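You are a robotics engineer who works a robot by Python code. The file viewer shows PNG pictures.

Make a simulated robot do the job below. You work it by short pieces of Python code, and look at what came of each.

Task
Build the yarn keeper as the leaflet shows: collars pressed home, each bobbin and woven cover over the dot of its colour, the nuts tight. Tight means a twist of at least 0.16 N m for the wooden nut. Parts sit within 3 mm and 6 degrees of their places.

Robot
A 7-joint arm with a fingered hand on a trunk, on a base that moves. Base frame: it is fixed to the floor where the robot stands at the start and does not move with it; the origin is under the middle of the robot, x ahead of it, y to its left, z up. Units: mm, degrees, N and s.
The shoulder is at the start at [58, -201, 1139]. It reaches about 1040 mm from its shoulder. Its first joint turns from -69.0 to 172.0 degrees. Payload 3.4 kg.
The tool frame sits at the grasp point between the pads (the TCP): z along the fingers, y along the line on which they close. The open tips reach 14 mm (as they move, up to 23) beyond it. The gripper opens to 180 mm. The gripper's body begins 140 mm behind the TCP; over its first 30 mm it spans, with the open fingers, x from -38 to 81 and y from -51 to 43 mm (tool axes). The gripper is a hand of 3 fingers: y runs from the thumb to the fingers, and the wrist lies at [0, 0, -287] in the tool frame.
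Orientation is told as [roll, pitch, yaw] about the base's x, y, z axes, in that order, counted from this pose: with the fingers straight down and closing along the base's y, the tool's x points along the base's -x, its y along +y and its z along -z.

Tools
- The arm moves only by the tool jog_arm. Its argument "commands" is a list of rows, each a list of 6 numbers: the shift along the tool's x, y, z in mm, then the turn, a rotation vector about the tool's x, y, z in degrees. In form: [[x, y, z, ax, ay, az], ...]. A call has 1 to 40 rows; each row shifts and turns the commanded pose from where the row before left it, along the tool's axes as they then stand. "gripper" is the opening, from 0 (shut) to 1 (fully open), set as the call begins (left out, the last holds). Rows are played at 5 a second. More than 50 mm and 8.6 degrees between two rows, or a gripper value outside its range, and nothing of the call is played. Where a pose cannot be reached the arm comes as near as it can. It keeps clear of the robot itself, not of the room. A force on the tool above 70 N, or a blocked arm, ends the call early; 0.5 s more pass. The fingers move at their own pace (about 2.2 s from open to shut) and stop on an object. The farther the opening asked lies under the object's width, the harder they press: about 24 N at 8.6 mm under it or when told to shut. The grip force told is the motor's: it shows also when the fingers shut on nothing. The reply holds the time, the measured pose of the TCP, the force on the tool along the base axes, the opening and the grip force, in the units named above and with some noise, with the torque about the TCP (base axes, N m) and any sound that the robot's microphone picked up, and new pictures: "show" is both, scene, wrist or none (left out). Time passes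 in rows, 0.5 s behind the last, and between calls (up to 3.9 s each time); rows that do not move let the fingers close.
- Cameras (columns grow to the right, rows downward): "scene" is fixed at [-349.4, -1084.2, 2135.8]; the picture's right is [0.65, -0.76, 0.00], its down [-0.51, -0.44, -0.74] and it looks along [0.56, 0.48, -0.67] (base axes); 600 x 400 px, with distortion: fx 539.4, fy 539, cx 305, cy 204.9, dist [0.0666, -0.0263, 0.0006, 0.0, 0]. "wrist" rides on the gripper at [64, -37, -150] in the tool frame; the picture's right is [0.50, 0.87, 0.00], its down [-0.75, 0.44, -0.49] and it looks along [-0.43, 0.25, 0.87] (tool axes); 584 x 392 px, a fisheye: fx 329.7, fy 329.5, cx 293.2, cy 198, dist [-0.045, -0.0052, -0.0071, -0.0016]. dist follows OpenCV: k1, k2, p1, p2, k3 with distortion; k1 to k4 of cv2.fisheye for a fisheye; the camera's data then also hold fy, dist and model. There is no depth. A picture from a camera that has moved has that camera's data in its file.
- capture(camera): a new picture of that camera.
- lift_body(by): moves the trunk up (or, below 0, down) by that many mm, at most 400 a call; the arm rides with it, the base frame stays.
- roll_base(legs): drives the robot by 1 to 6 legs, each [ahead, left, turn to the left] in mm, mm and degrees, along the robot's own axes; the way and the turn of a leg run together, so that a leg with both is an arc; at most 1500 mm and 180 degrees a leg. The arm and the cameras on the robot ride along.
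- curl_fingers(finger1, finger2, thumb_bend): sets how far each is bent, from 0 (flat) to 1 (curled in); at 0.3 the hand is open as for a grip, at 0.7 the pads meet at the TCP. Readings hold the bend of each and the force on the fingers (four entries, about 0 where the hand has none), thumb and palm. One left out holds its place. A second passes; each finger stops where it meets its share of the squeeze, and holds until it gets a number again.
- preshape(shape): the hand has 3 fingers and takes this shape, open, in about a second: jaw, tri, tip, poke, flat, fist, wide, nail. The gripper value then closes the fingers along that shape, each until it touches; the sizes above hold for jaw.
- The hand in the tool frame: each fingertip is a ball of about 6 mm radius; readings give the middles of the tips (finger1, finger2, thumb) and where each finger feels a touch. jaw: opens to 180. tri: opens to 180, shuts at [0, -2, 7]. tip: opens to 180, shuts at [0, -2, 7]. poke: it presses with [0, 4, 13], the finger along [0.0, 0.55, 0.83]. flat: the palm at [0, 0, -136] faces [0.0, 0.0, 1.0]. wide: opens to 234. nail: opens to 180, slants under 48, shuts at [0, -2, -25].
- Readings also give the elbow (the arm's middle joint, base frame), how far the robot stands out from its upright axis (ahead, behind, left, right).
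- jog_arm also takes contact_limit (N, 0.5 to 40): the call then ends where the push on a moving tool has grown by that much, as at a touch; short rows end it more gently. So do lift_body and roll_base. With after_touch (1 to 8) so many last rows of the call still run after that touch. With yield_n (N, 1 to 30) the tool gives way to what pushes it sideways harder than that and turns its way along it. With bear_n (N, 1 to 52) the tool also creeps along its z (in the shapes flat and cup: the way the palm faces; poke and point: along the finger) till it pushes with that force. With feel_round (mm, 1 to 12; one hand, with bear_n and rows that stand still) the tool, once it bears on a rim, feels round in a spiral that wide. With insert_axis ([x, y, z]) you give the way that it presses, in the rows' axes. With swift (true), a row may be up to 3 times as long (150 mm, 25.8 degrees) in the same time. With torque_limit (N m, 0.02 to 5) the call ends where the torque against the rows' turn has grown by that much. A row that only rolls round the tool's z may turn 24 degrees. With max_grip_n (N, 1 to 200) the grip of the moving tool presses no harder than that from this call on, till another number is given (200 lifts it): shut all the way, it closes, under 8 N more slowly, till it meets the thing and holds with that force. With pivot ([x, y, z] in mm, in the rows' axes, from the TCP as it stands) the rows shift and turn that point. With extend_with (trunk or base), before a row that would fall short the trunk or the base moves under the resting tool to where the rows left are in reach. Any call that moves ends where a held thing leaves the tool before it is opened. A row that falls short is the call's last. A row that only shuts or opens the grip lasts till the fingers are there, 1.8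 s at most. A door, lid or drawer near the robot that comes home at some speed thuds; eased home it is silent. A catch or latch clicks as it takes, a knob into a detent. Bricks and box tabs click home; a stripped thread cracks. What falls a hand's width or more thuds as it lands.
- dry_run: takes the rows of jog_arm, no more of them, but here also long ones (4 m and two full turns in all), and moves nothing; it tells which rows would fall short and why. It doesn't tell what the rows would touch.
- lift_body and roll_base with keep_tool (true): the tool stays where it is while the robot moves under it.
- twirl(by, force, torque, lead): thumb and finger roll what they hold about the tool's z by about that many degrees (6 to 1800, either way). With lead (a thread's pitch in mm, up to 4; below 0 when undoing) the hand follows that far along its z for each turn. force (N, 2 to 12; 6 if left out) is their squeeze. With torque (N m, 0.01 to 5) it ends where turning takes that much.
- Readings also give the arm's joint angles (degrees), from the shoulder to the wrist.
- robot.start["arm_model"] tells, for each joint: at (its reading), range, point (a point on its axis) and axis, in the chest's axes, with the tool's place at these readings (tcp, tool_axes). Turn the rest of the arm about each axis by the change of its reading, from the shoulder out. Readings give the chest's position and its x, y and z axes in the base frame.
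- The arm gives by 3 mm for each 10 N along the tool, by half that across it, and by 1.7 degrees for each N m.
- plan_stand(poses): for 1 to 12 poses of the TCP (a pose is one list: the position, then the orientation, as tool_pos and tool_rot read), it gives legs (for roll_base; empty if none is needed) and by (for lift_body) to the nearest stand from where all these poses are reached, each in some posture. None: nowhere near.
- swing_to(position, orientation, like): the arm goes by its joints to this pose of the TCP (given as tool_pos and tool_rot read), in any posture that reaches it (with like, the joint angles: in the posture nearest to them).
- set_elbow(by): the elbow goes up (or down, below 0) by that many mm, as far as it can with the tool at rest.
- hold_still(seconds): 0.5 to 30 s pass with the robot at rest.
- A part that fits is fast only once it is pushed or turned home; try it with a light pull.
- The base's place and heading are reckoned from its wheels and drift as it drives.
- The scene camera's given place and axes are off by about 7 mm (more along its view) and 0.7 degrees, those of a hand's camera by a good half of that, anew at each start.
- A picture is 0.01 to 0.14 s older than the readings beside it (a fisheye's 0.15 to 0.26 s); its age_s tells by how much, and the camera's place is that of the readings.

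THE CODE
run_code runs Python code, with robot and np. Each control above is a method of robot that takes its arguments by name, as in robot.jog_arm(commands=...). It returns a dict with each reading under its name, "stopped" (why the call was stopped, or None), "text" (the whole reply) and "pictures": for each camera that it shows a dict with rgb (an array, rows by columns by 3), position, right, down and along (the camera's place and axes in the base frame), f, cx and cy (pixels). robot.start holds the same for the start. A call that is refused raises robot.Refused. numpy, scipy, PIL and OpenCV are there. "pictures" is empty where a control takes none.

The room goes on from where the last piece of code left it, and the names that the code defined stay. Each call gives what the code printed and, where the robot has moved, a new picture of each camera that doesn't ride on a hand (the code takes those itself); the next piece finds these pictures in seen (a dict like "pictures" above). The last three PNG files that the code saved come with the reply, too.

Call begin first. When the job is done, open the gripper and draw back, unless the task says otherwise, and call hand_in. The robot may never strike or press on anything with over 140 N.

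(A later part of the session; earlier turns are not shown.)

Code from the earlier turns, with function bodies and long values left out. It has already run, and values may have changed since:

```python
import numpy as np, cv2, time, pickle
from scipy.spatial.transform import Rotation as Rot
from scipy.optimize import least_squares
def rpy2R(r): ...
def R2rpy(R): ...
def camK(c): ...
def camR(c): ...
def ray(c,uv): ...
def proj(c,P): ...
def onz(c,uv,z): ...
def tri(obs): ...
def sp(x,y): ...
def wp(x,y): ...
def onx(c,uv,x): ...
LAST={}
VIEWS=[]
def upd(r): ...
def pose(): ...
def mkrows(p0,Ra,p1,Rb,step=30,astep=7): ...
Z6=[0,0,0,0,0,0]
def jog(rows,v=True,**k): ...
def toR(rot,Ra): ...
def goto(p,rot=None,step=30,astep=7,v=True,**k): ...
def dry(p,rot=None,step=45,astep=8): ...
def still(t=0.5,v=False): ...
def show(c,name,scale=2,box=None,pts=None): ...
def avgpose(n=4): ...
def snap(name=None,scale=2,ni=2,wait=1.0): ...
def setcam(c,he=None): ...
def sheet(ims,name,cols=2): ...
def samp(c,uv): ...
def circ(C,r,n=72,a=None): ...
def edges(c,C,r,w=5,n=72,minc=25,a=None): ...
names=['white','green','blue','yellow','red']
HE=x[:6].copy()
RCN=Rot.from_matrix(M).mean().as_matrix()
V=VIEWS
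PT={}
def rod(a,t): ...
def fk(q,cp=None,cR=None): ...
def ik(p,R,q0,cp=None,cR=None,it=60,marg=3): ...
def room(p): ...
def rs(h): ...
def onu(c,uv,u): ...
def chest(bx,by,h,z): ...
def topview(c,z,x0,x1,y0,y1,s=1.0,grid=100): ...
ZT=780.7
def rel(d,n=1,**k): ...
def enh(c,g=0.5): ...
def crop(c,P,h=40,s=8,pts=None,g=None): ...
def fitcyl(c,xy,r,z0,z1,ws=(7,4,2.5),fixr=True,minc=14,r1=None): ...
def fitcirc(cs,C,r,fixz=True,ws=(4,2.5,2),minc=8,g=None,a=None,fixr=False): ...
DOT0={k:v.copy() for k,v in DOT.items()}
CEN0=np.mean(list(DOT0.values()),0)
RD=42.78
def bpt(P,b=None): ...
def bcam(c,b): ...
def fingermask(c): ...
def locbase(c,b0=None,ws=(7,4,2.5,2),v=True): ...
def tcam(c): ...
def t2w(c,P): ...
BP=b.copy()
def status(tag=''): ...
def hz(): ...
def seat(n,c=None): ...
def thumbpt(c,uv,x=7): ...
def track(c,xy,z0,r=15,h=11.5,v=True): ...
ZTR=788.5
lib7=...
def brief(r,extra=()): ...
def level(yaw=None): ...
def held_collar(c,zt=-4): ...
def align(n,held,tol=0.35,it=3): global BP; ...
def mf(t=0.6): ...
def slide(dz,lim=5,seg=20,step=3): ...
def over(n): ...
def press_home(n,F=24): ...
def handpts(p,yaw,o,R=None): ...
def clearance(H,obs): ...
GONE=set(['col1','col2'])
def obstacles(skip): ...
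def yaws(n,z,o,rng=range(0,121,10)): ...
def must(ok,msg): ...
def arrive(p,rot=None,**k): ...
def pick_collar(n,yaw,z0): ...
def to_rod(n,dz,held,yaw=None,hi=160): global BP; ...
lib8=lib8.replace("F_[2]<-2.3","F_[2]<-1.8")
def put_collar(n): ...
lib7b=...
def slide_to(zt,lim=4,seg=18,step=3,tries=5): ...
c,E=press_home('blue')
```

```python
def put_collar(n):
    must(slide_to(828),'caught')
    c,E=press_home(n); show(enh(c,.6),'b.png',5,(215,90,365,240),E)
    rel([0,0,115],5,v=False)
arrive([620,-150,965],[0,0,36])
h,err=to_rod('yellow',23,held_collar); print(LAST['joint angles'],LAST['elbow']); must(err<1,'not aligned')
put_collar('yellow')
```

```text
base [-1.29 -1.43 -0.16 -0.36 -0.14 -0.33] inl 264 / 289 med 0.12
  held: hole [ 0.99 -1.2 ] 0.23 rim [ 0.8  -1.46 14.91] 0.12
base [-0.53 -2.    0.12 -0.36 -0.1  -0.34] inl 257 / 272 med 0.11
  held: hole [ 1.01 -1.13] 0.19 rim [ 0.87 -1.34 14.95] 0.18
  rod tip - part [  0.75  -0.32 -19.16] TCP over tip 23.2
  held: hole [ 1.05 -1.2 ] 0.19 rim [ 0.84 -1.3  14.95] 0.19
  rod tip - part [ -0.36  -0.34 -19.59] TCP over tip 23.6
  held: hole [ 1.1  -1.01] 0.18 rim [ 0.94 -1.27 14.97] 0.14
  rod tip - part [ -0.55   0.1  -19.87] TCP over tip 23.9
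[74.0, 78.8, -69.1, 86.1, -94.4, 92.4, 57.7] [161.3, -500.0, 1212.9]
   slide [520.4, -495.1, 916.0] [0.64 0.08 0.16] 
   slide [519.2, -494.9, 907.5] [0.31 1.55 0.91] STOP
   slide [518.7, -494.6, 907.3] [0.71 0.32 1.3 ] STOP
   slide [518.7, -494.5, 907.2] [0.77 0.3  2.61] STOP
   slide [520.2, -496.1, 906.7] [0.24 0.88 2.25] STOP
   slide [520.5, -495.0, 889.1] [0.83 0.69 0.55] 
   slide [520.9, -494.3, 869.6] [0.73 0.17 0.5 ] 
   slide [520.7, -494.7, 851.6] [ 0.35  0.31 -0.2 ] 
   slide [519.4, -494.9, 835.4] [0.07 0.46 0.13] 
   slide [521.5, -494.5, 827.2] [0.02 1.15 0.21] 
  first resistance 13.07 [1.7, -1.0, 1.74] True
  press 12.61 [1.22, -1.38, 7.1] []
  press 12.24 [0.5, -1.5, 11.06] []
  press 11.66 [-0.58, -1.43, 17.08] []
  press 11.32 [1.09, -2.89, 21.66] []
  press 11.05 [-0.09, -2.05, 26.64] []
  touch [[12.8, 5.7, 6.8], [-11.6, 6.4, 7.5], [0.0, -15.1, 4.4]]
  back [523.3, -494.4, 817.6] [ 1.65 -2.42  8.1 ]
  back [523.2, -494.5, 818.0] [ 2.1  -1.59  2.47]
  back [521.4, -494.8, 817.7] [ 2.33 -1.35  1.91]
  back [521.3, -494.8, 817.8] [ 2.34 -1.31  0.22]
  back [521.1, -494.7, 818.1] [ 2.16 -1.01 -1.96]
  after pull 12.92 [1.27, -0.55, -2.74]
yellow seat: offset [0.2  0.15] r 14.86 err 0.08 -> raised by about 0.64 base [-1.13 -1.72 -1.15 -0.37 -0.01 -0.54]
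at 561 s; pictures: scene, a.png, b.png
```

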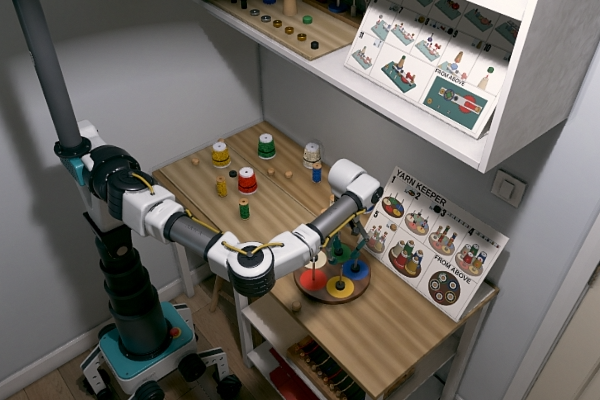

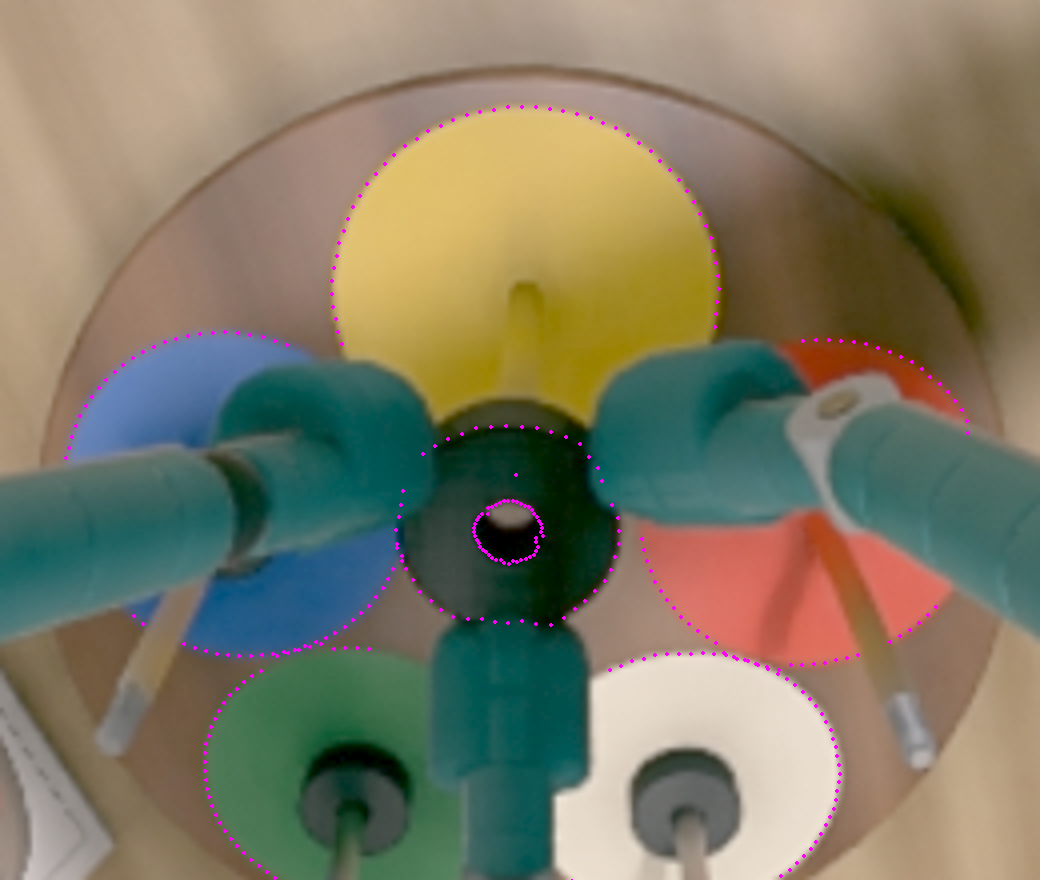

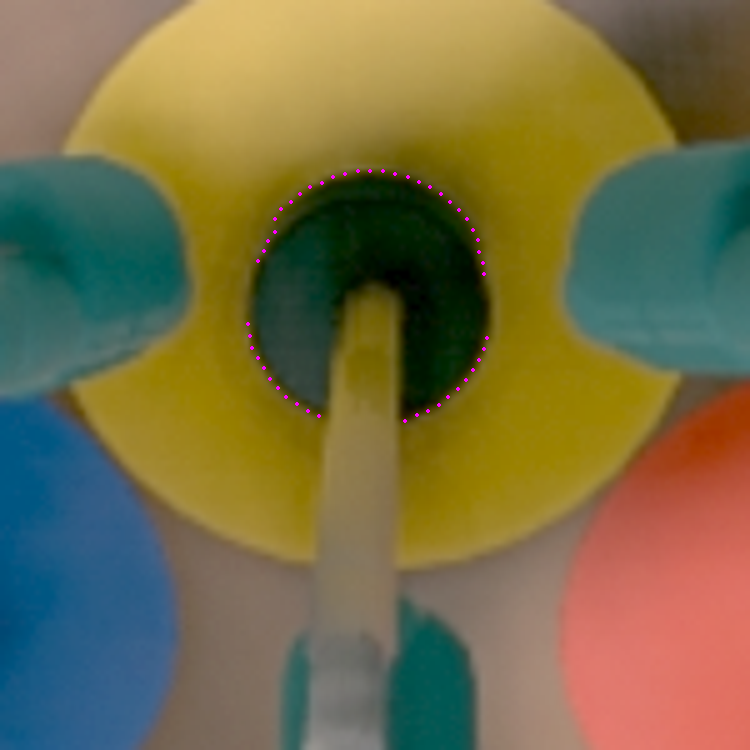

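```python
lib7=lib7.replace("        rel(np.r_[d[:2],0],v=False)\n","        R=pose()[1]; jog([np.r_[R.T@np.r_[d[:2],6],0,0,0],Z6,np.r_[R.T@[0,0,-3],0,0,0],np.r_[R.T@[0,0,-3],0,0,0]],v=False)\n")
i0=lib7.index('def align'); i1=lib7.index('def mf'); exec(lib7[i0:i1])
arrive([620,-150,965],[0,0,60])
pick_collar('col3',80,ZTR)
```

```text
part [689.51 160.54] err 0.15 n 56 off [-0.89 -0.3 ]
part [689.46 161.07] err 0.12 n 52 off [-0.26 -0.08]
t 579.5 pos [689.0, 161.4, 802.6] rot [0.2, -0.3, 80.1] F [-0.3, -0.2, 0.3] T [0.02, -0.04, 0.02] open 42.7 gf 0.0 | stop: stopped in row 13: the force on the tool changed by as much as was asked; the commanded pose now lies on the row's line, as far along as the tool got
part [688.48 161.94] err 0.11 n 51 off [-0.73  0.64]
[[13.4, 6.3, 5.1], [-10.7, 5.7, 6.1], [0.3, -15.8, 4.2]]
t 583.6 pos [688.8, 162.4, 802.6] rot [0.1, -0.3, 80.1] F [0.8, -0.6, 0.1] T [0.02, 0.03, -0.03] open 25.9 gf 11.4 | stop: None
[[12.8, 6.9, 7.3], [-12.2, 7.2, 5.8], [0.0, -13.5, 6.1]]
  held: hole [0.61 0.9 ] 0.23 rim [ 0.76  0.51 14.83] 0.17
at 588 s; pictures: scene, a.png, b.png
```

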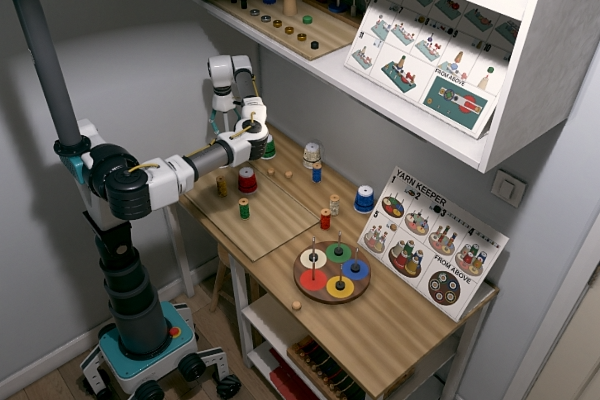

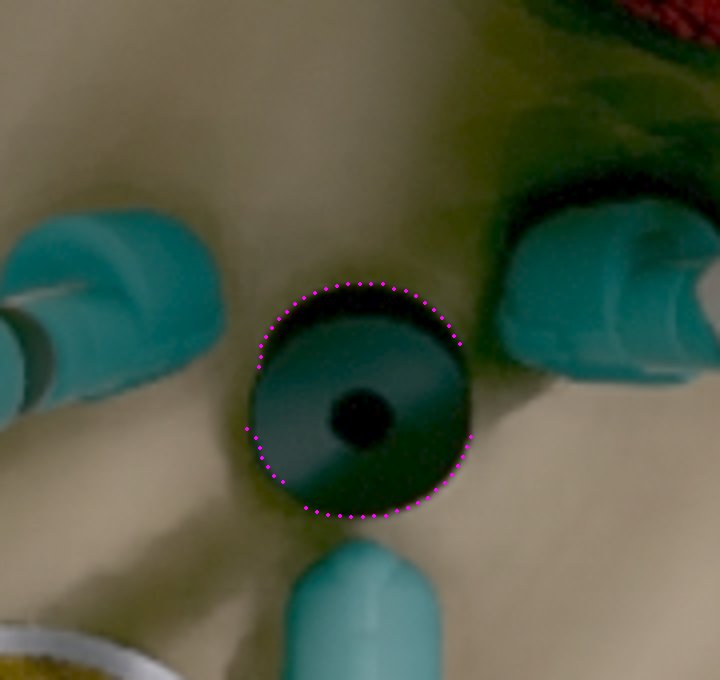

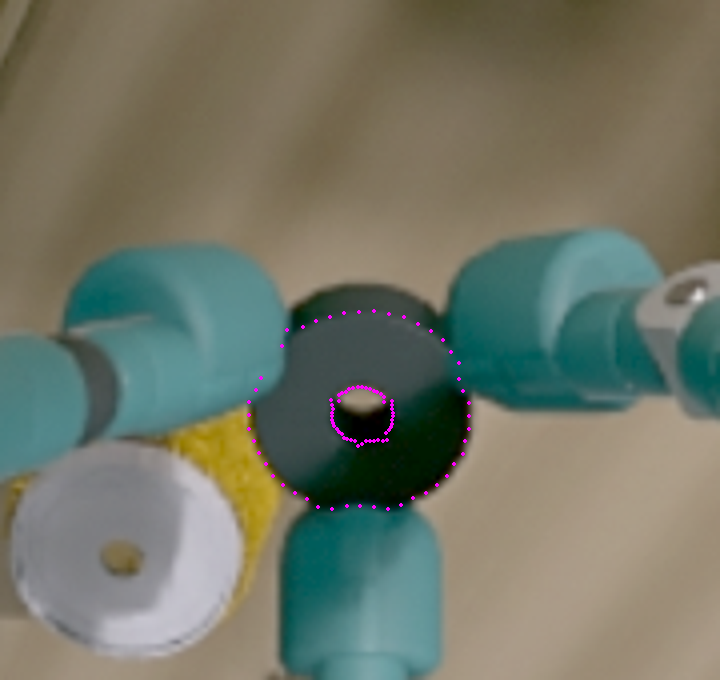

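```python
def upd(r):
    if 'tool_pos' in r and r['tool_pos'] is not None:
        LAST.pop('touch',None); LAST.update({k:v for k,v in r.items() if k!='pictures'})
    return r
def held_collar(c,zt=-4):
    ct=tcam(c); x,e,Eh=fitcirc([ct],[0.8,0,zt],4.3,g=.5,ws=(5,3,2),fixr=True); x2,e2,Eo=fitcirc([ct],x[:3],15,g=.5)
    print('  held: hole',x[:2],e,'rim',x2[[0,1,3]],e2); return x2[:3],np.vstack([Eh[0],Eo[0]])
arrive([620,-150,965],[0,0,76])
h,err=to_rod('red',23,held_collar); print(LAST['joint angles'],LAST['elbow']); must(err<1,'not aligned')
put_collar('red')
```

```text
base [-2.75 -2.15  0.13 -0.23 -0.16 -0.43] inl 273 / 303 med 0.11
  held: hole [1.01 0.29] 0.1 rim [ 0.92  0.03 14.92] 0.11
base [-2.4  -1.42  1.65 -0.32 -0.29 -0.47] inl 277 / 296 med 0.11
  held: hole [1.02 0.32] 0.08 rim [ 0.97  0.05 14.94] 0.13
  rod tip - part [ -0.71   0.2  -18.74] TCP over tip 22.7
  held: hole [1.04 0.3 ] 0.11 rim [ 1.01  0.08 14.92] 0.14
  rod tip - part [ -0.02  -0.69 -18.72] TCP over tip 22.7
  held: hole [1.03 0.28] 0.07 rim [ 1.    0.11 14.93] 0.14
  rod tip - part [ -0.07   0.77 -18.83] TCP over tip 22.8
[73.7, 82.1, -71.4, 102.1, -92.9, 90.5, 23.0] [139.4, -500.0, 1221.9]
   slide [487.3, -416.6, 915.6] [ 0.08 -0.06  0.25] 
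   slide [487.8, -415.9, 898.1] [-0.51  1.39  0.12] 
   slide [486.3, -414.8, 879.3] [-0.01  0.15  0.03] 
   slide [487.9, -415.6, 861.4] [-0.91  1.34  0.38] 
   slide [488.3, -414.9, 843.7] [-3.01  0.71  0.74] 
   slide [487.9, -413.9, 827.5] [0.07 0.1  0.09] 
  first resistance 12.98 [-1.86, -1.37, 1.75] True
  press 12.52 [-3.01, -1.87, 7.04] []
  press 12.04 [-4.08, -1.54, 12.06] []
  press 11.71 [-2.75, -2.69, 18.13] []
  press 11.61 [-2.3, -2.66, 21.99] []
  press 11.43 [-2.87, -2.96, 27.9] []
  touch [[13.0, 7.4, 7.7], [-12.3, 7.7, 6.3], [0.3, -13.9, 6.6]]
  back [488.0, -415.1, 817.3] [-0.51 -1.76  7.55]
  back [488.9, -414.7, 818.3] [ 1.13 -1.75  2.06]
  back [489.0, -414.9, 818.4] [0.73 0.08 1.64]
  back [488.8, -414.8, 818.6] [ 1.85 -0.54 -1.1 ]
  back [488.7, -414.8, 818.8] [ 2.35 -0.75 -3.16]
  after pull 13.03 [2.27, -0.76, -3.85]
red seat: offset [-0.15  0.08] r 14.78 err 0.09 -> raised by about 0.31 base [-2.36 -2.19  0.95 -0.34 -0.29 -0.5 ]
at 648 s; pictures: scene, a.png, b.png
```

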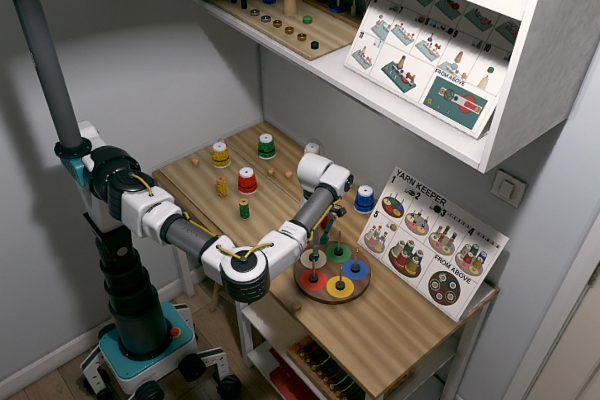

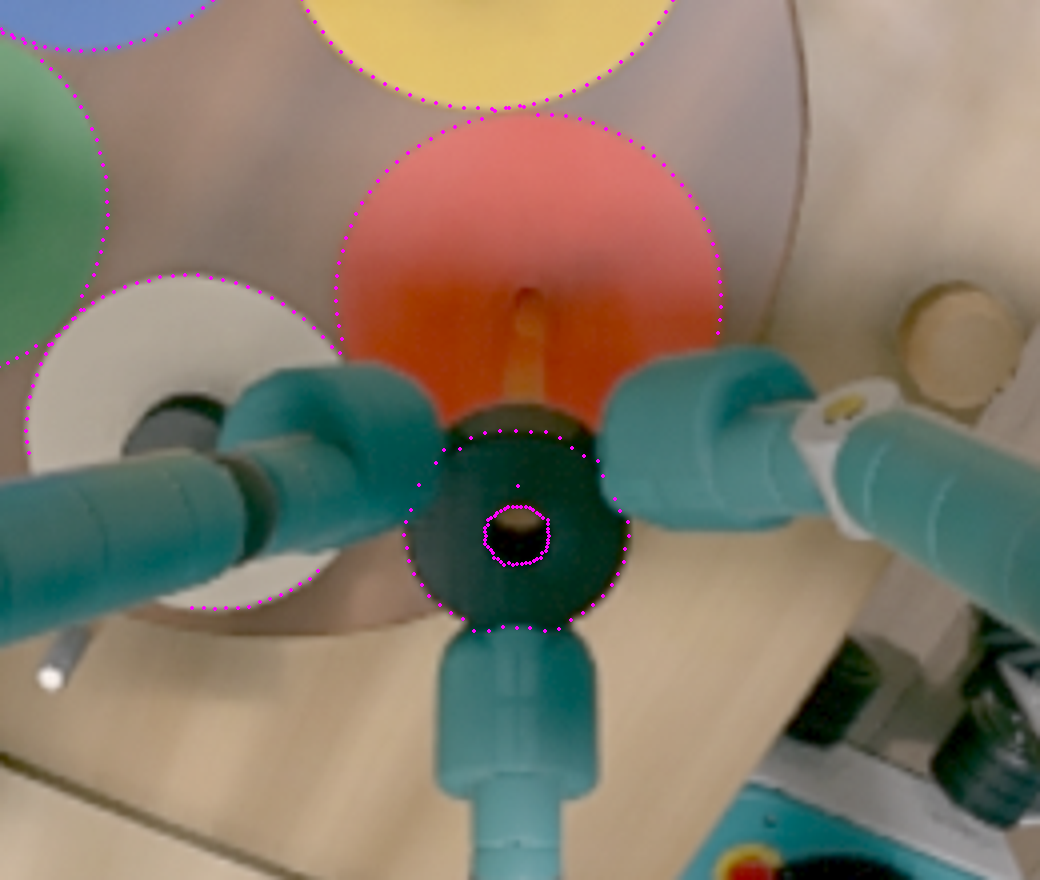

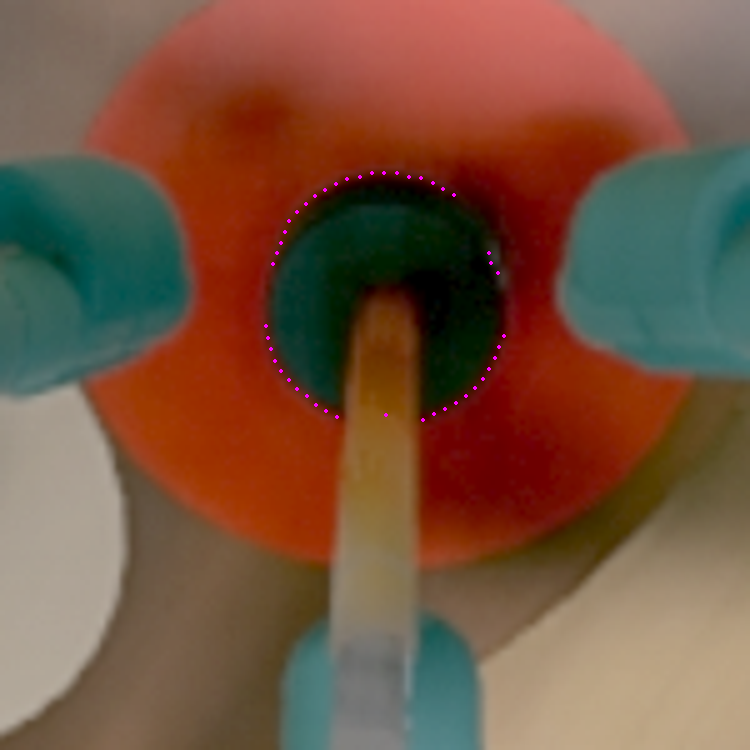

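```python
arrive([560,-300,945],[0,0,90],gripper=0.8)
arrive([570,-280,900],[0,0,200]); c=snap('b.png')
for n in names: seat(n,c)
arrive([570,-280,945],[0,0,170]); c2=snap()
arrive([570,-280,945],[0,0,225]); c2=snap()
for n in names: seat(n,c2)
sheet([crop(enh(k,.7),bpt(DOT0[n])+[0,0,6],24,6) for k in (c,c2) for n in names],'a.png',5)
arrive([570,-280,960],[0,0,140]);arrive([570,-280,960],[0,0,80])
```

```text
white seat: offset [-0.07 -0.33] r 14.77 err 0.1 -> raised by about 0.54 base [-1.99 -1.49 -0.88  0.33 -0.13 -0.54]
green seat: offset [ 0.24 -0.39] r 14.96 err 0.1 -> raised by about 0.55 base [-1.99 -1.49 -0.88  0.33 -0.13 -0.54]
blue seat: offset [ 0.16 -0.41] r 14.91 err 0.12 -> raised by about 0.38 base [-1.99 -1.49 -0.88  0.33 -0.13 -0.54]
yellow seat: offset [-0.09 -0.37] r 14.76 err 0.12 -> raised by about 0.33 base [-1.99 -1.49 -0.88  0.33 -0.13 -0.54]
red seat: offset [-0.17 -0.36] r 14.8 err 0.11 -> raised by about 0.42 base [-1.99 -1.49 -0.88  0.33 -0.13 -0.54]
white seat: offset [ 0.03 -0.25] r 14.74 err 0.1 -> raised by about 0.44 base [-0.22 -1.95 -0.43  0.41  0.07 -0.49]
green seat: offset [ 0.28 -0.4 ] r 14.87 err 0.09 -> raised by about 0.66 base [-0.22 -1.95 -0.43  0.41  0.07 -0.49]
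blue seat: offset [ 0.21 -0.38] r 14.74 err 0.17 -> raised by about 0.41 base [-0.22 -1.95 -0.43  0.41  0.07 -0.49]
yellow seat: offset [-1.35  0.09] r 15.82 err 0.25 -> raised by about 0.21 base [-0.22 -1.95 -0.43  0.41  0.07 -0.49]
red seat: offset [-0.21 -0.4 ] r 14.84 err 0.17 -> raised by about 0.58 base [-0.22 -1.95 -0.43  0.41  0.07 -0.49]
at 666 s; pictures: scene, b.png, a.png
```

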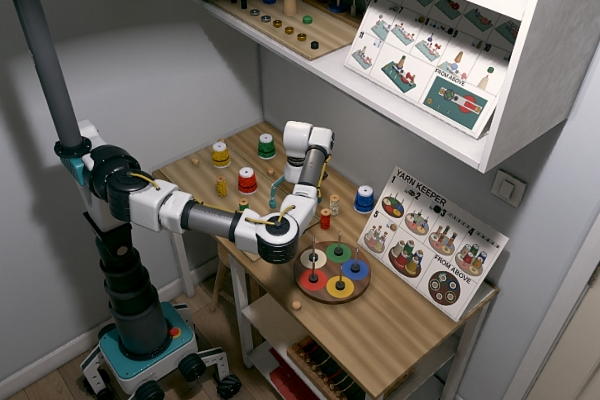

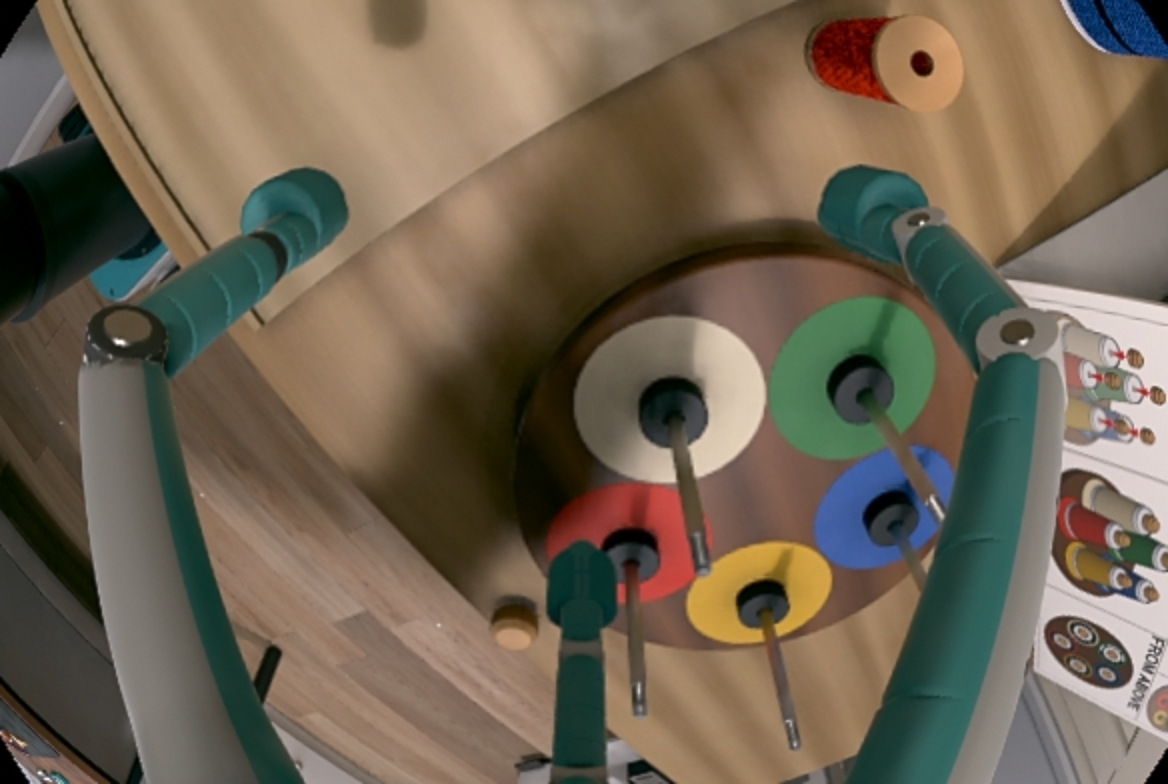

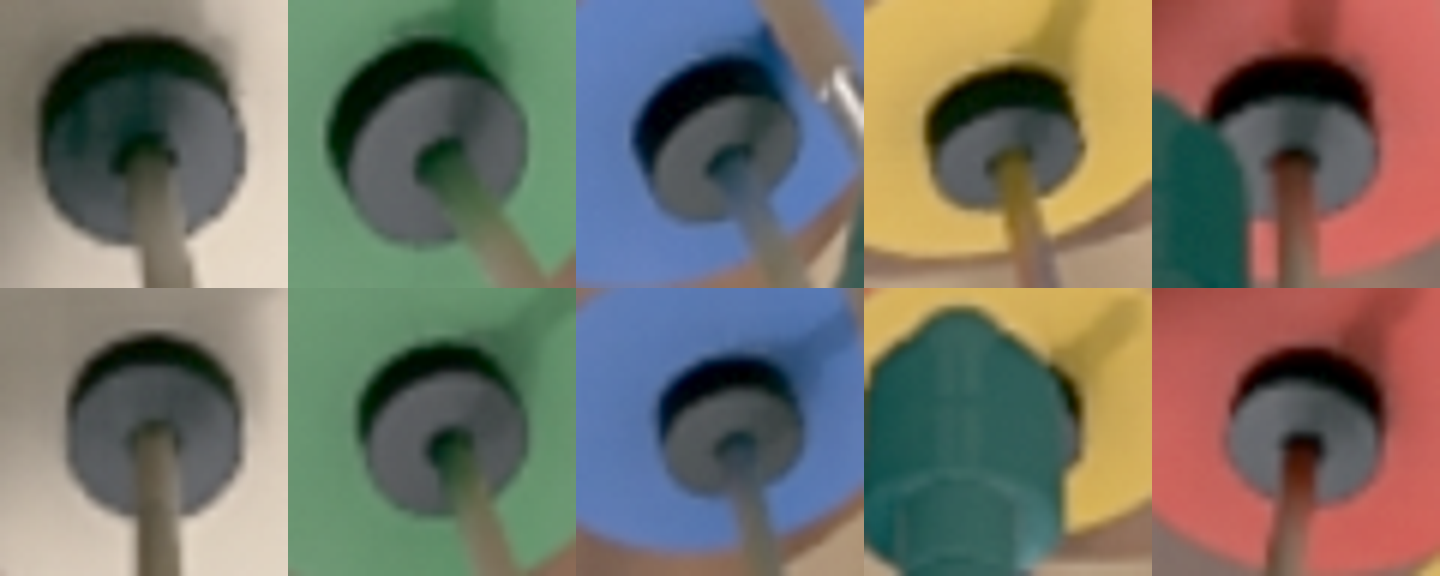

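```python
sel=[]; 
for c in VIEWS:
    if 'rawR' not in c: continue
    c['tR']=c['rawR']@RCN.T
    if np.linalg.norm(c['tp'][:2]-CEN0[:2])>175: continue
    if sel and np.linalg.norm(c['tp']-sel[-1]['tp'])<15 and abs(R2rpy(c['tR'])[2]-R2rpy(sel[-1]['tR'])[2])<5: continue
    sel.append(c)
print(len(sel))
DAT=[]
for c in sel:
    setcam(c); b,_=locbase(c,b0=np.zeros(6) if c['id']<66 else BP,v=False); cb=bcam(c,b); fm=fingermask(c); E=[]
    for n in names:
        e=edges(cb,DOT0[n],RD,2,90,20); e=e[~fm[np.clip(e[:,1].round().astype(int),0,391),np.clip(e[:,0].round().astype(int),0,583)]]
        if len(e)>1: e=e[abs(np.linalg.norm(onz(cb,e,CEN0[2])[:,:2]-DOT0[n][:2],axis=1)-RD)<0.7]
        E.append(e[::2])
    if sum(len(e) for e in E)>70: DAT.append((c,E,b))
print(len(DAT),[d[0]['id'] for d in DAT])
N=len(DAT)
def unpack(y): return y[:6],y[6:9],y[9:11],y[11:14],y[14:19],y[19:].reshape(N,6)
def resid(y,useK):
    he,K,tilt,b2,dr,pv=unpack(y); o=[]
    for (c,E,_),p in zip(DAT,pv):
        d=dict(c); d['f']=c['f']+K[0]; d['fy']=c['fy']+K[0]; d['cx']=c['cx']+K[1]; d['cy']=c['cy']+K[2]
        d['rawp']=c['rawp']+p[:3]; d['rawR']=Rot.from_rotvec(np.radians(p[3:])).as_matrix()@c['rawR']; setcam(d,he)
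        b=np.r_[0,0,0,tilt,0]+(np.r_[b2[:2],0,0,0,b2[2]] if c['id']>=66 else 0)+np.r_[0,0,dr[0]*0,0,0,0]
        b[2]=Z0[0]+0; cb=bcam(d,b+np.r_[0,0,y[-1]*0,0,0,0])
        o+= [(np.linalg.norm(onz(cb,e,CEN0[2])[:,:2]-DOT0[n][:2],axis=1)-RD-dr[k])/0.3 for k,(n,e) in enumerate(zip(names,E)) if len(e)>1]
    return np.concatenate(o+[(pv/np.array([.7,.7,.7,.12,.12,.15])).ravel(),K/(2 if useK else 0.001),he/np.array([5,5,5,.5,.5,.5])])
Z0=[0.0]
from scipy.sparse import lil_matrix
y0=np.r_[HE,0,0,0,0,0,-1.5,-1.5,-.4,np.zeros(5),np.zeros(6*N)]
m=len(resid(y0,0)); S=lil_matrix((m,len(y0)),dtype=int); S[:,:19]=1; i=0
for k,(c,E,_) in enumerate(DAT):
    n_=sum(len(e) for e in E if len(e)>1); S[i:i+n_,19+6*k:25+6*k]=1; i+=n_
for k in range(6*N): S[i+k,19+k]=1
from scipy.optimize._numdiff import approx_derivative, group_columns
grp=group_columns(S)
for useK in (0,1):
    y=y0.copy()
    for it in range(4):
        f0=resid(y,useK); J=approx_derivative(lambda y:resid(y,useK),y,method='2-point',abs_step=1e-4,f0=f0,sparsity=(S,grp)).toarray()
        y=y-np.linalg.lstsq(J,f0,rcond=None)[0]
    he,K,tilt,b2,dr,pv=unpack(y); print(round(float(np.sum(resid(y,useK)**2))),m,'he',he,'K',K,'tilt',tilt,'b2',b2,'dr',dr,'pv std',pv.std(0))
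    if useK==0: Y0=y.copy()
Y1=y.copy()
```

```text
38
34 [2, 5, 6, 7, 8, 9, 10, 11, 12, 13, 33, 34, 35, 36, 44, 57, 58, 60, 67, 75, 77, 80, 87, 93, 95, 98, 105, 111, 113, 116, 123, 124, 125, 126]
1550 5577 he [ 2.49  1.78 -5.6  -0.06 -0.26 -0.14] K [0. 0. 0.] tilt [-0.1  -0.06] b2 [-1.34 -1.95 -0.41] dr [ 0.07 -0.16 -0.05 -0.07 -0.04] pv std [0.67 0.68 0.44 0.07 0.07 0.06]
1505 5577 he [ 2.31  1.93 -6.1  -0.32 -0.19 -0.11] K [0.59 0.2  1.62] tilt [-0.09 -0.04] b2 [-1.26 -1.9  -0.42] dr [ 0.06 -0.17 -0.06 -0.07 -0.04] pv std [0.63 0.67 0.42 0.08 0.07 0.07]
at 666 s; pictures: none, as the robot has not moved
```

```python
HE=Y0[:6].copy(); BP=np.array([-1.34,-1.95,0,0,0,-0.41])
for c in VIEWS: setcam(c)
for i in (33,57,75,93,111): held_collar(VIEWS[i])
print(tcam(VIEWS[-1])['position'])
for n,z in (('redbob',856),('whitebob',856),('bluebob',856),('greenbob',863),('yelbob',863)): yaws(n,z-10,52)
arrive([712,-283,945],[0,0,60],gripper=0.3); ca=snap('a.png'); print(LAST['elbow'])
arrive([712,-283,905],[0,0,130]); cb_=snap('b.png')
```

```text
held: hole [ 0.54 -0.65] 0.12 rim [ 0.53 -0.87 15.06] 0.15
  held: hole [-0.12  1.56] 0.11 rim [ 0.1   1.58 14.77] 0.19
  held: hole [ 0.51 -0.15] 0.15 rim [ 0.31 -0.29 14.91] 0.15
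  held: hole [ 0.2  -2.45] 0.15 rim [ 0.06 -2.59 14.91] 0.16
  held: hole [ 0.28 -0.79] 0.1 rim [ 0.   -1.12 14.9 ] 0.14
[-66.17 -35.66 154.44]
redbob [(0, 19, 'whitebob'), (10, 24, 'whitebob'), (20, 29, 'whitebob'), (30, 35, 'whitebob'), (40, 42, 'whitebob'), (50, 43, 'whitebob'), (60, 36, 'whitebob'), (70, 30, 'whitebob'), (80, 24, 'whitebob'), (90, 20, 'whitebob'), (100, 17, 'whitebob'), (110, 17, 'whitebob'), (120, 19, 'whitebob')]
whitebob [(0, 36, 'redbob'), (10, 30, 'redbob'), (20, 24, 'redbob'), (30, 20, 'redbob'), (40, 17, 'redbob'), (50, 17, 'redbob'), (60, 19, 'redbob'), (70, 24, 'redbob'), (80, 29, 'redbob'), (90, 35, 'redbob'), (100, 42, 'redbob'), (110, 43, 'redbob'), (120, 36, 'redbob')]
bluebob [(0, 33, 'whitecov'), (10, 29, 'whitecov'), (20, 28, 'whitecov'), (30, 29, 'whitecov'), (40, 33, 'whitecov'), (50, 38, 'whitecov'), (60, 45, 'whitecov'), (70, 50, 'whitecov_'), (80, 55, 'whitecov_'), (90, 50, 'whitecov_'), (100, 44, 'whitecov'), (110, 38, 'whitecov'), (120, 33, 'whitecov')]
greenbob [(0, 73, 'redcov'), (10, 71, 'redcov'), (20, 72, 'redcov'), (30, 75, 'redcov'), (40, 80, 'redcov'), (50, 82, 'yelbob'), (60, 84, 'yelbob'), (70, 87, 'yelbob'), (80, 93, 'yelbob'), (90, 89, 'redcov'), (100, 82, 'redcov'), (110, 77, 'redcov'), (120, 73, 'redcov')]
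yelbob [(0, 47, 'redcov_'), (10, 43, 'redcov'), (20, 36, 'redcov'), (30, 30, 'redcov'), (40, 26, 'redcov'), (50, 23, 'redcov'), (60, 22, 'redcov'), (70, 22, 'redcov'), (80, 25, 'redcov'), (90, 30, 'redcov'), (100, 35, 'redcov'), (110, 42, 'redcov'), (120, 47, 'redcov_')]
[379.4, -407.5, 1206.8]
at 672 s; pictures: scene, a.png, b.png
```

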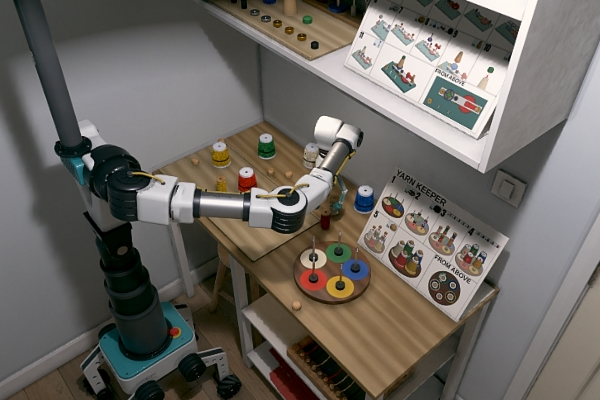

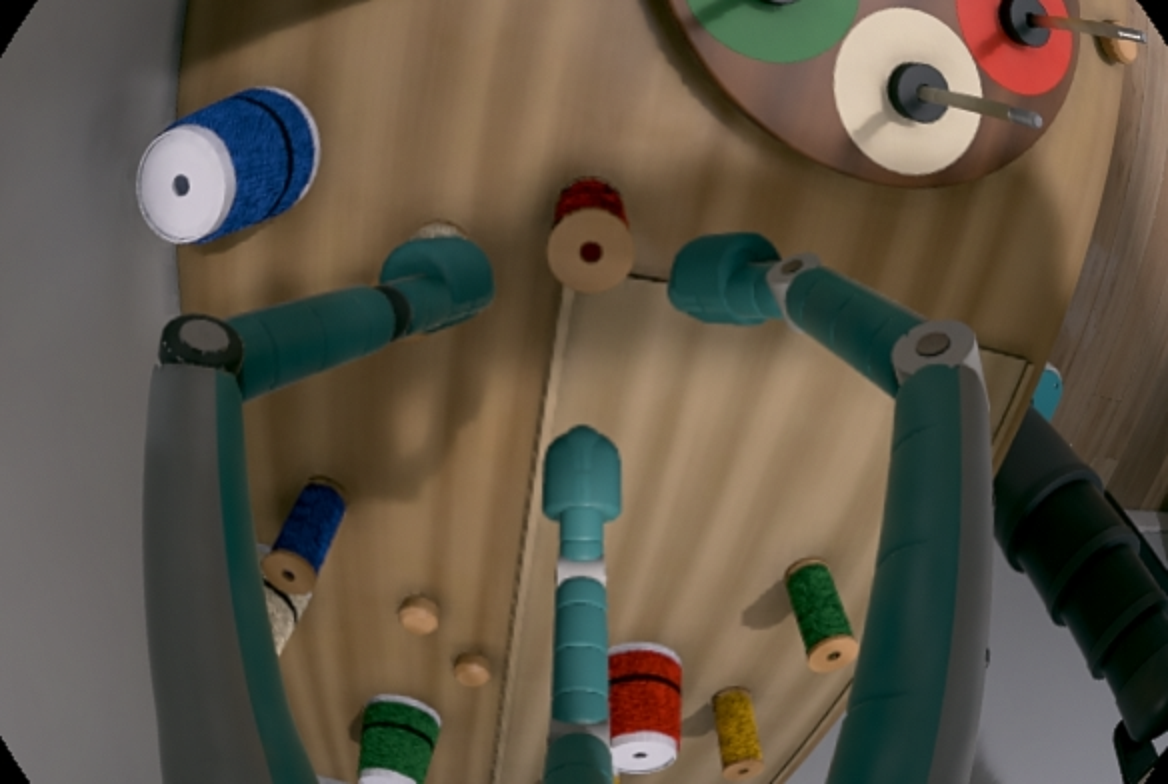

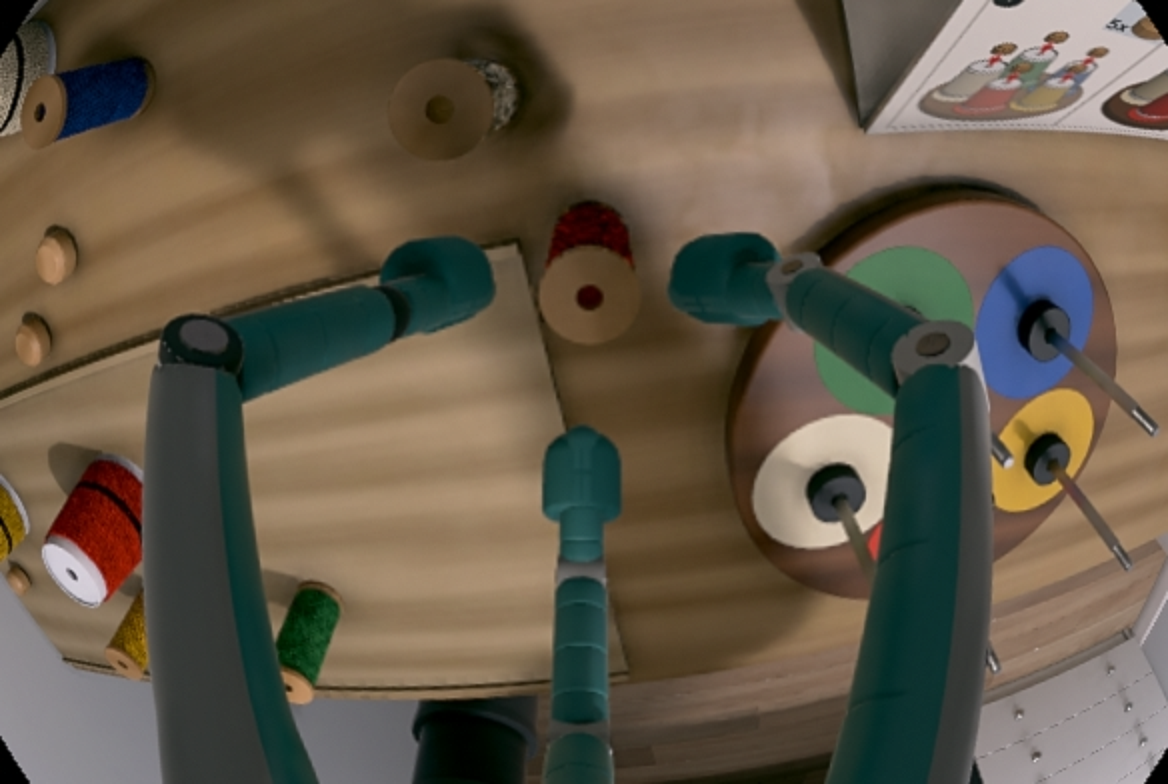

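```python
P,e=tri([(ca,wp(591,252)),(cb_,wp(589,297))]); print(P,e)
xh,e,Eh=fitcirc([ca,cb_],P,4.4,fixz=False,g=.6); print(xh,e)
xo,e,Eo=fitcirc([ca,cb_],xh[:3],16.5,fixz=False,g=.6); print(xo,e)
def bottom(c,xy,r,z,w=4):
    d=np.array(xy[:2])-c['position'][:2]; a0=np.arctan2(d[1],d[0])
    return edges(enh(c,.6),np.r_[xy[:2],z],r,w,0,6,a0+np.pi+np.radians(np.linspace(-70,70,21)))
sheet([crop(k,xo[:3]-[0,0,25],48,8,np.vstack([a,b_,proj(k,circ(np.r_[xo[:2],ZT],xo[3],24))]),.6) for k,a,b_ in zip((ca,cb_),Eh,Eo)],'a.png')
P,e=tri([(ca,wp(181,185)),(V[14],wp(368,527)),(V[7],wp(22,181))]); print('bluecov',P,e); PT['bluecov']=P
PT['whitebob']=onz(cb_,wp(440,110),xo[2]); print(PT['whitebob'])
P,e=tri([(ca,wp(289,575)),(cb_,wp(40,113))]); print('bluebob',P,e); PT['bluebob']=P
```

```text
[ 709.44 -283.86  856.8 ] [0.62, 0.73]
[ 709.36 -283.72  857.38    4.2 ] 0.29
[ 709.69 -284.02  855.49   17.1 ] 0.34
bluecov [ 883.34 -325.1   861.06] [0.23, 0.36, 0.43]
[ 785.16 -262.11  855.49]
bluebob [ 880.84 -103.5   858.55] [0.35, 0.46]
at 672 s; pictures: a.png
```

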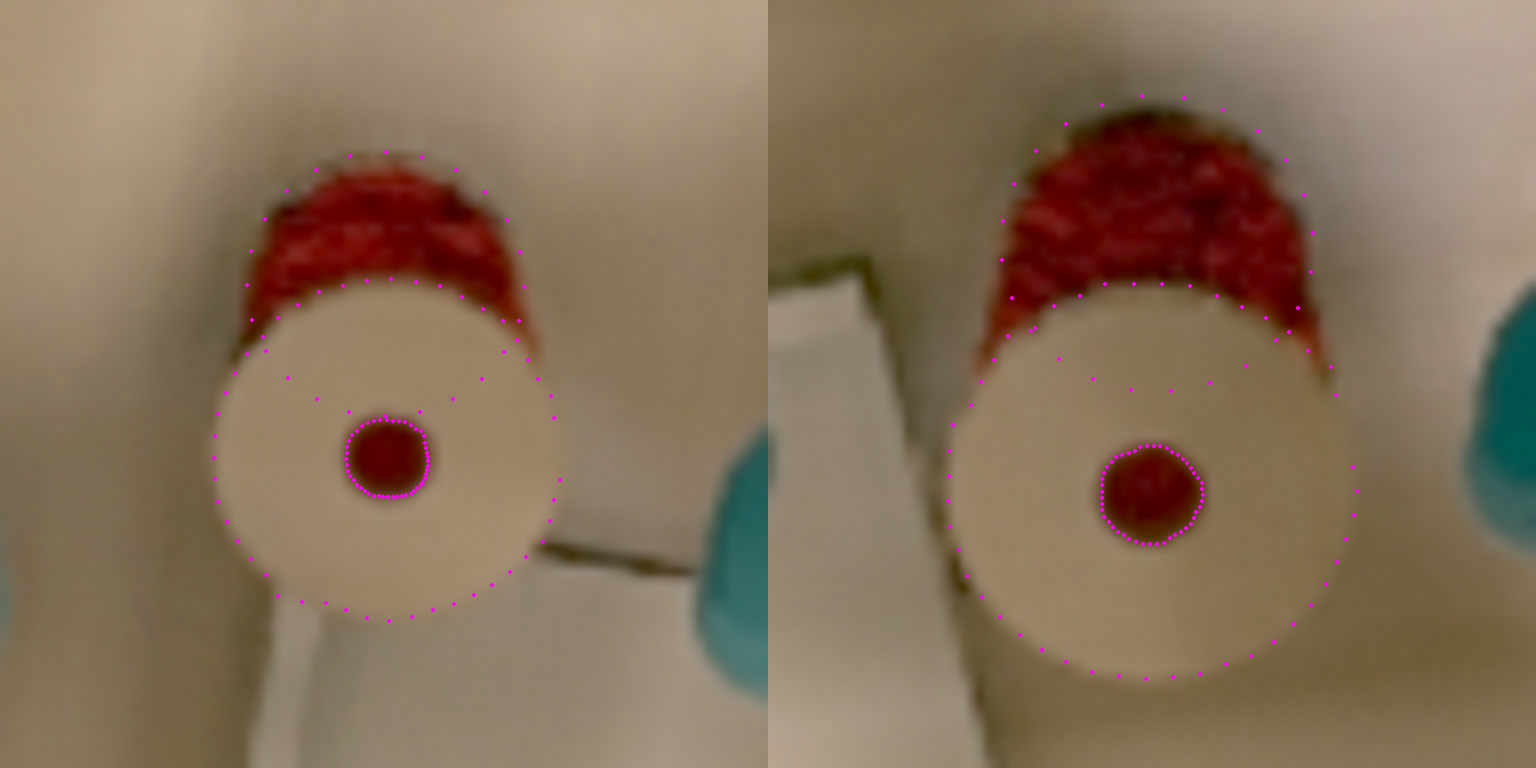

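```python
lib11=r'''
HB=76.0
def track_top(c,P,r=4.3,ro=17,v=True):
    xh,e,Eh=fitcirc([c],P,r,g=.6,ws=(7,4,2.5),fixr=True); xo,e2,Eo=fitcirc([c],xh[:3],ro,g=.6,ws=(3,2))
    d=xh[:2]-t2w(c,[0.2,-0.3,0])[:2]
    if v: print('top: hole',xh[:2],e,'rim',xo[[0,1,3]],e2,'off',d)
    return xh[:3],d,np.vstack([Eh[0],Eo[0]]),max(e,e2)
def pick_bob(n,yaw,z0,depth=25):
    P=np.r_[PT[n][:2],z0+HB]
    arrive([P[0],P[1],930],[0,0,yaw],gripper=0.29); level(yaw)
    goto([P[0],P[1],P[2]+32],None,v=False); c=snap(); P,d,E,e=track_top(c,P); show(enh(c,.6),'a.png',4,(200,70,380,240),E); must(np.linalg.norm(d)<6 and e<.5,'bobbin not there')
    rel(np.r_[d,0],v=False)
    r=rel([0,0,P[2]-depth+12-c['tp'][2]],12,contact_limit=2,v=False); must(not r['stopped'],'touched')
    c=snap(); P,d,E,e=track_top(c,P); show(enh(c,.6),'a.png',4,(200,70,380,240),E); must(np.linalg.norm(d)<4 and e<.5,'bobbin not there')
    r=rel(np.r_[d,P[2]-depth-t2w(c,[0,0,0])[2]],4,contact_limit=2,v=False); must(not r['stopped'],'touched')
    c=snap(); P,d,E,e=track_top(c,P); show(enh(c,.6),'a.png',4,(200,70,380,260),E); must(np.linalg.norm(d)<2.5 and e<.5,'bobbin not there')
    global ZTOP; ZTOP=P[2]-t2w(c,[0,0,0])[2]
    if np.linalg.norm(d)>0.8: rel(np.r_[d,0],v=False)
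    jog([Z6]*10,gripper=0,max_grip_n=5,v=False); jog([Z6]*4,gripper=0,max_grip_n=14); print(LAST.get('touch')); must(24<LAST['opening']<37,'grip')
    rel([0,0,25],5,v=False); GONE.add(n)
def held_bob(c):
    ct=tcam(c); xh,e,Eh=fitcirc([ct],[0,0,ZTOP],4.3,g=.6,ws=(8,4,2.5),fixr=True); xo,e2,Eo=fitcirc([ct],xh[:3],17,g=.6,ws=(3,2))
    xy=xh[:2].copy(); zb=ZTOP-HB
    for w in (4,2.5):
        d=xy-ct['position'][:2]; a0=np.arctan2(d[1],d[0])
        Eb=edges(enh(ct,.6),np.r_[xy,zb],17,w,0,6,a0+np.pi+np.radians(np.linspace(-72,72,31)))
        Q=onz(ct,Eb,zb)[:,:2]; s=least_squares(lambda y:np.linalg.norm(Q-y,axis=1)-17,xy,loss='cauchy',f_scale=.25); xy=s.x
    print('  held: top',xh[:2],e,'rim',xo[[0,1,3]],e2,'bottom',xy,round(float(np.median(abs(s.fun))),2),len(Eb))
    global TILT; TILT=(xh[:2]-xy)/HB
    return np.r_[xy,zb],np.vstack([Eh[0],Eo[0],Eb])
'''
open('lib11.py','w').write(lib11); exec(lib11)
PT['redbob']=xh[:3]
pick_bob('redbob',46,ZT)
c=snap(); h,E=held_bob(c); show(enh(c,.6),'b.png',6,(215,80,365,250),E)
```

```text
top: hole [ 710.48 -283.5 ] 0.07 rim [ 710.27 -284.27   17.45] 0.2 off [1.98 0.24]
top: hole [ 709.79 -283.73] 0.09 rim [ 709.65 -284.63   17.51] 0.26 off [-0.14 -0.22]
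top: hole [ 710.46 -283.18] 0.1 rim [ 710.5  -283.08   16.87] 0.11 off [-0.49  0.53]
t 689.6 pos [710.1, -283.3, 831.6] rot [-0.5, 0.0, 45.8] F [0.2, 0.0, -0.2] T [0.0, 0.0, -0.03] open 30.2 gf 14.5 | stop: None
[[13.0, 7.6, 6.7], [-14.2, 9.3, 7.2], [1.9, -16.7, 5.4]]
  held: top [-0.02  2.17] 0.11 rim [ 0.12  2.2  17.  ] 0.15 bottom [2.1  1.19] 0.23 31
at 692 s; pictures: scene, a.png, b.png
```

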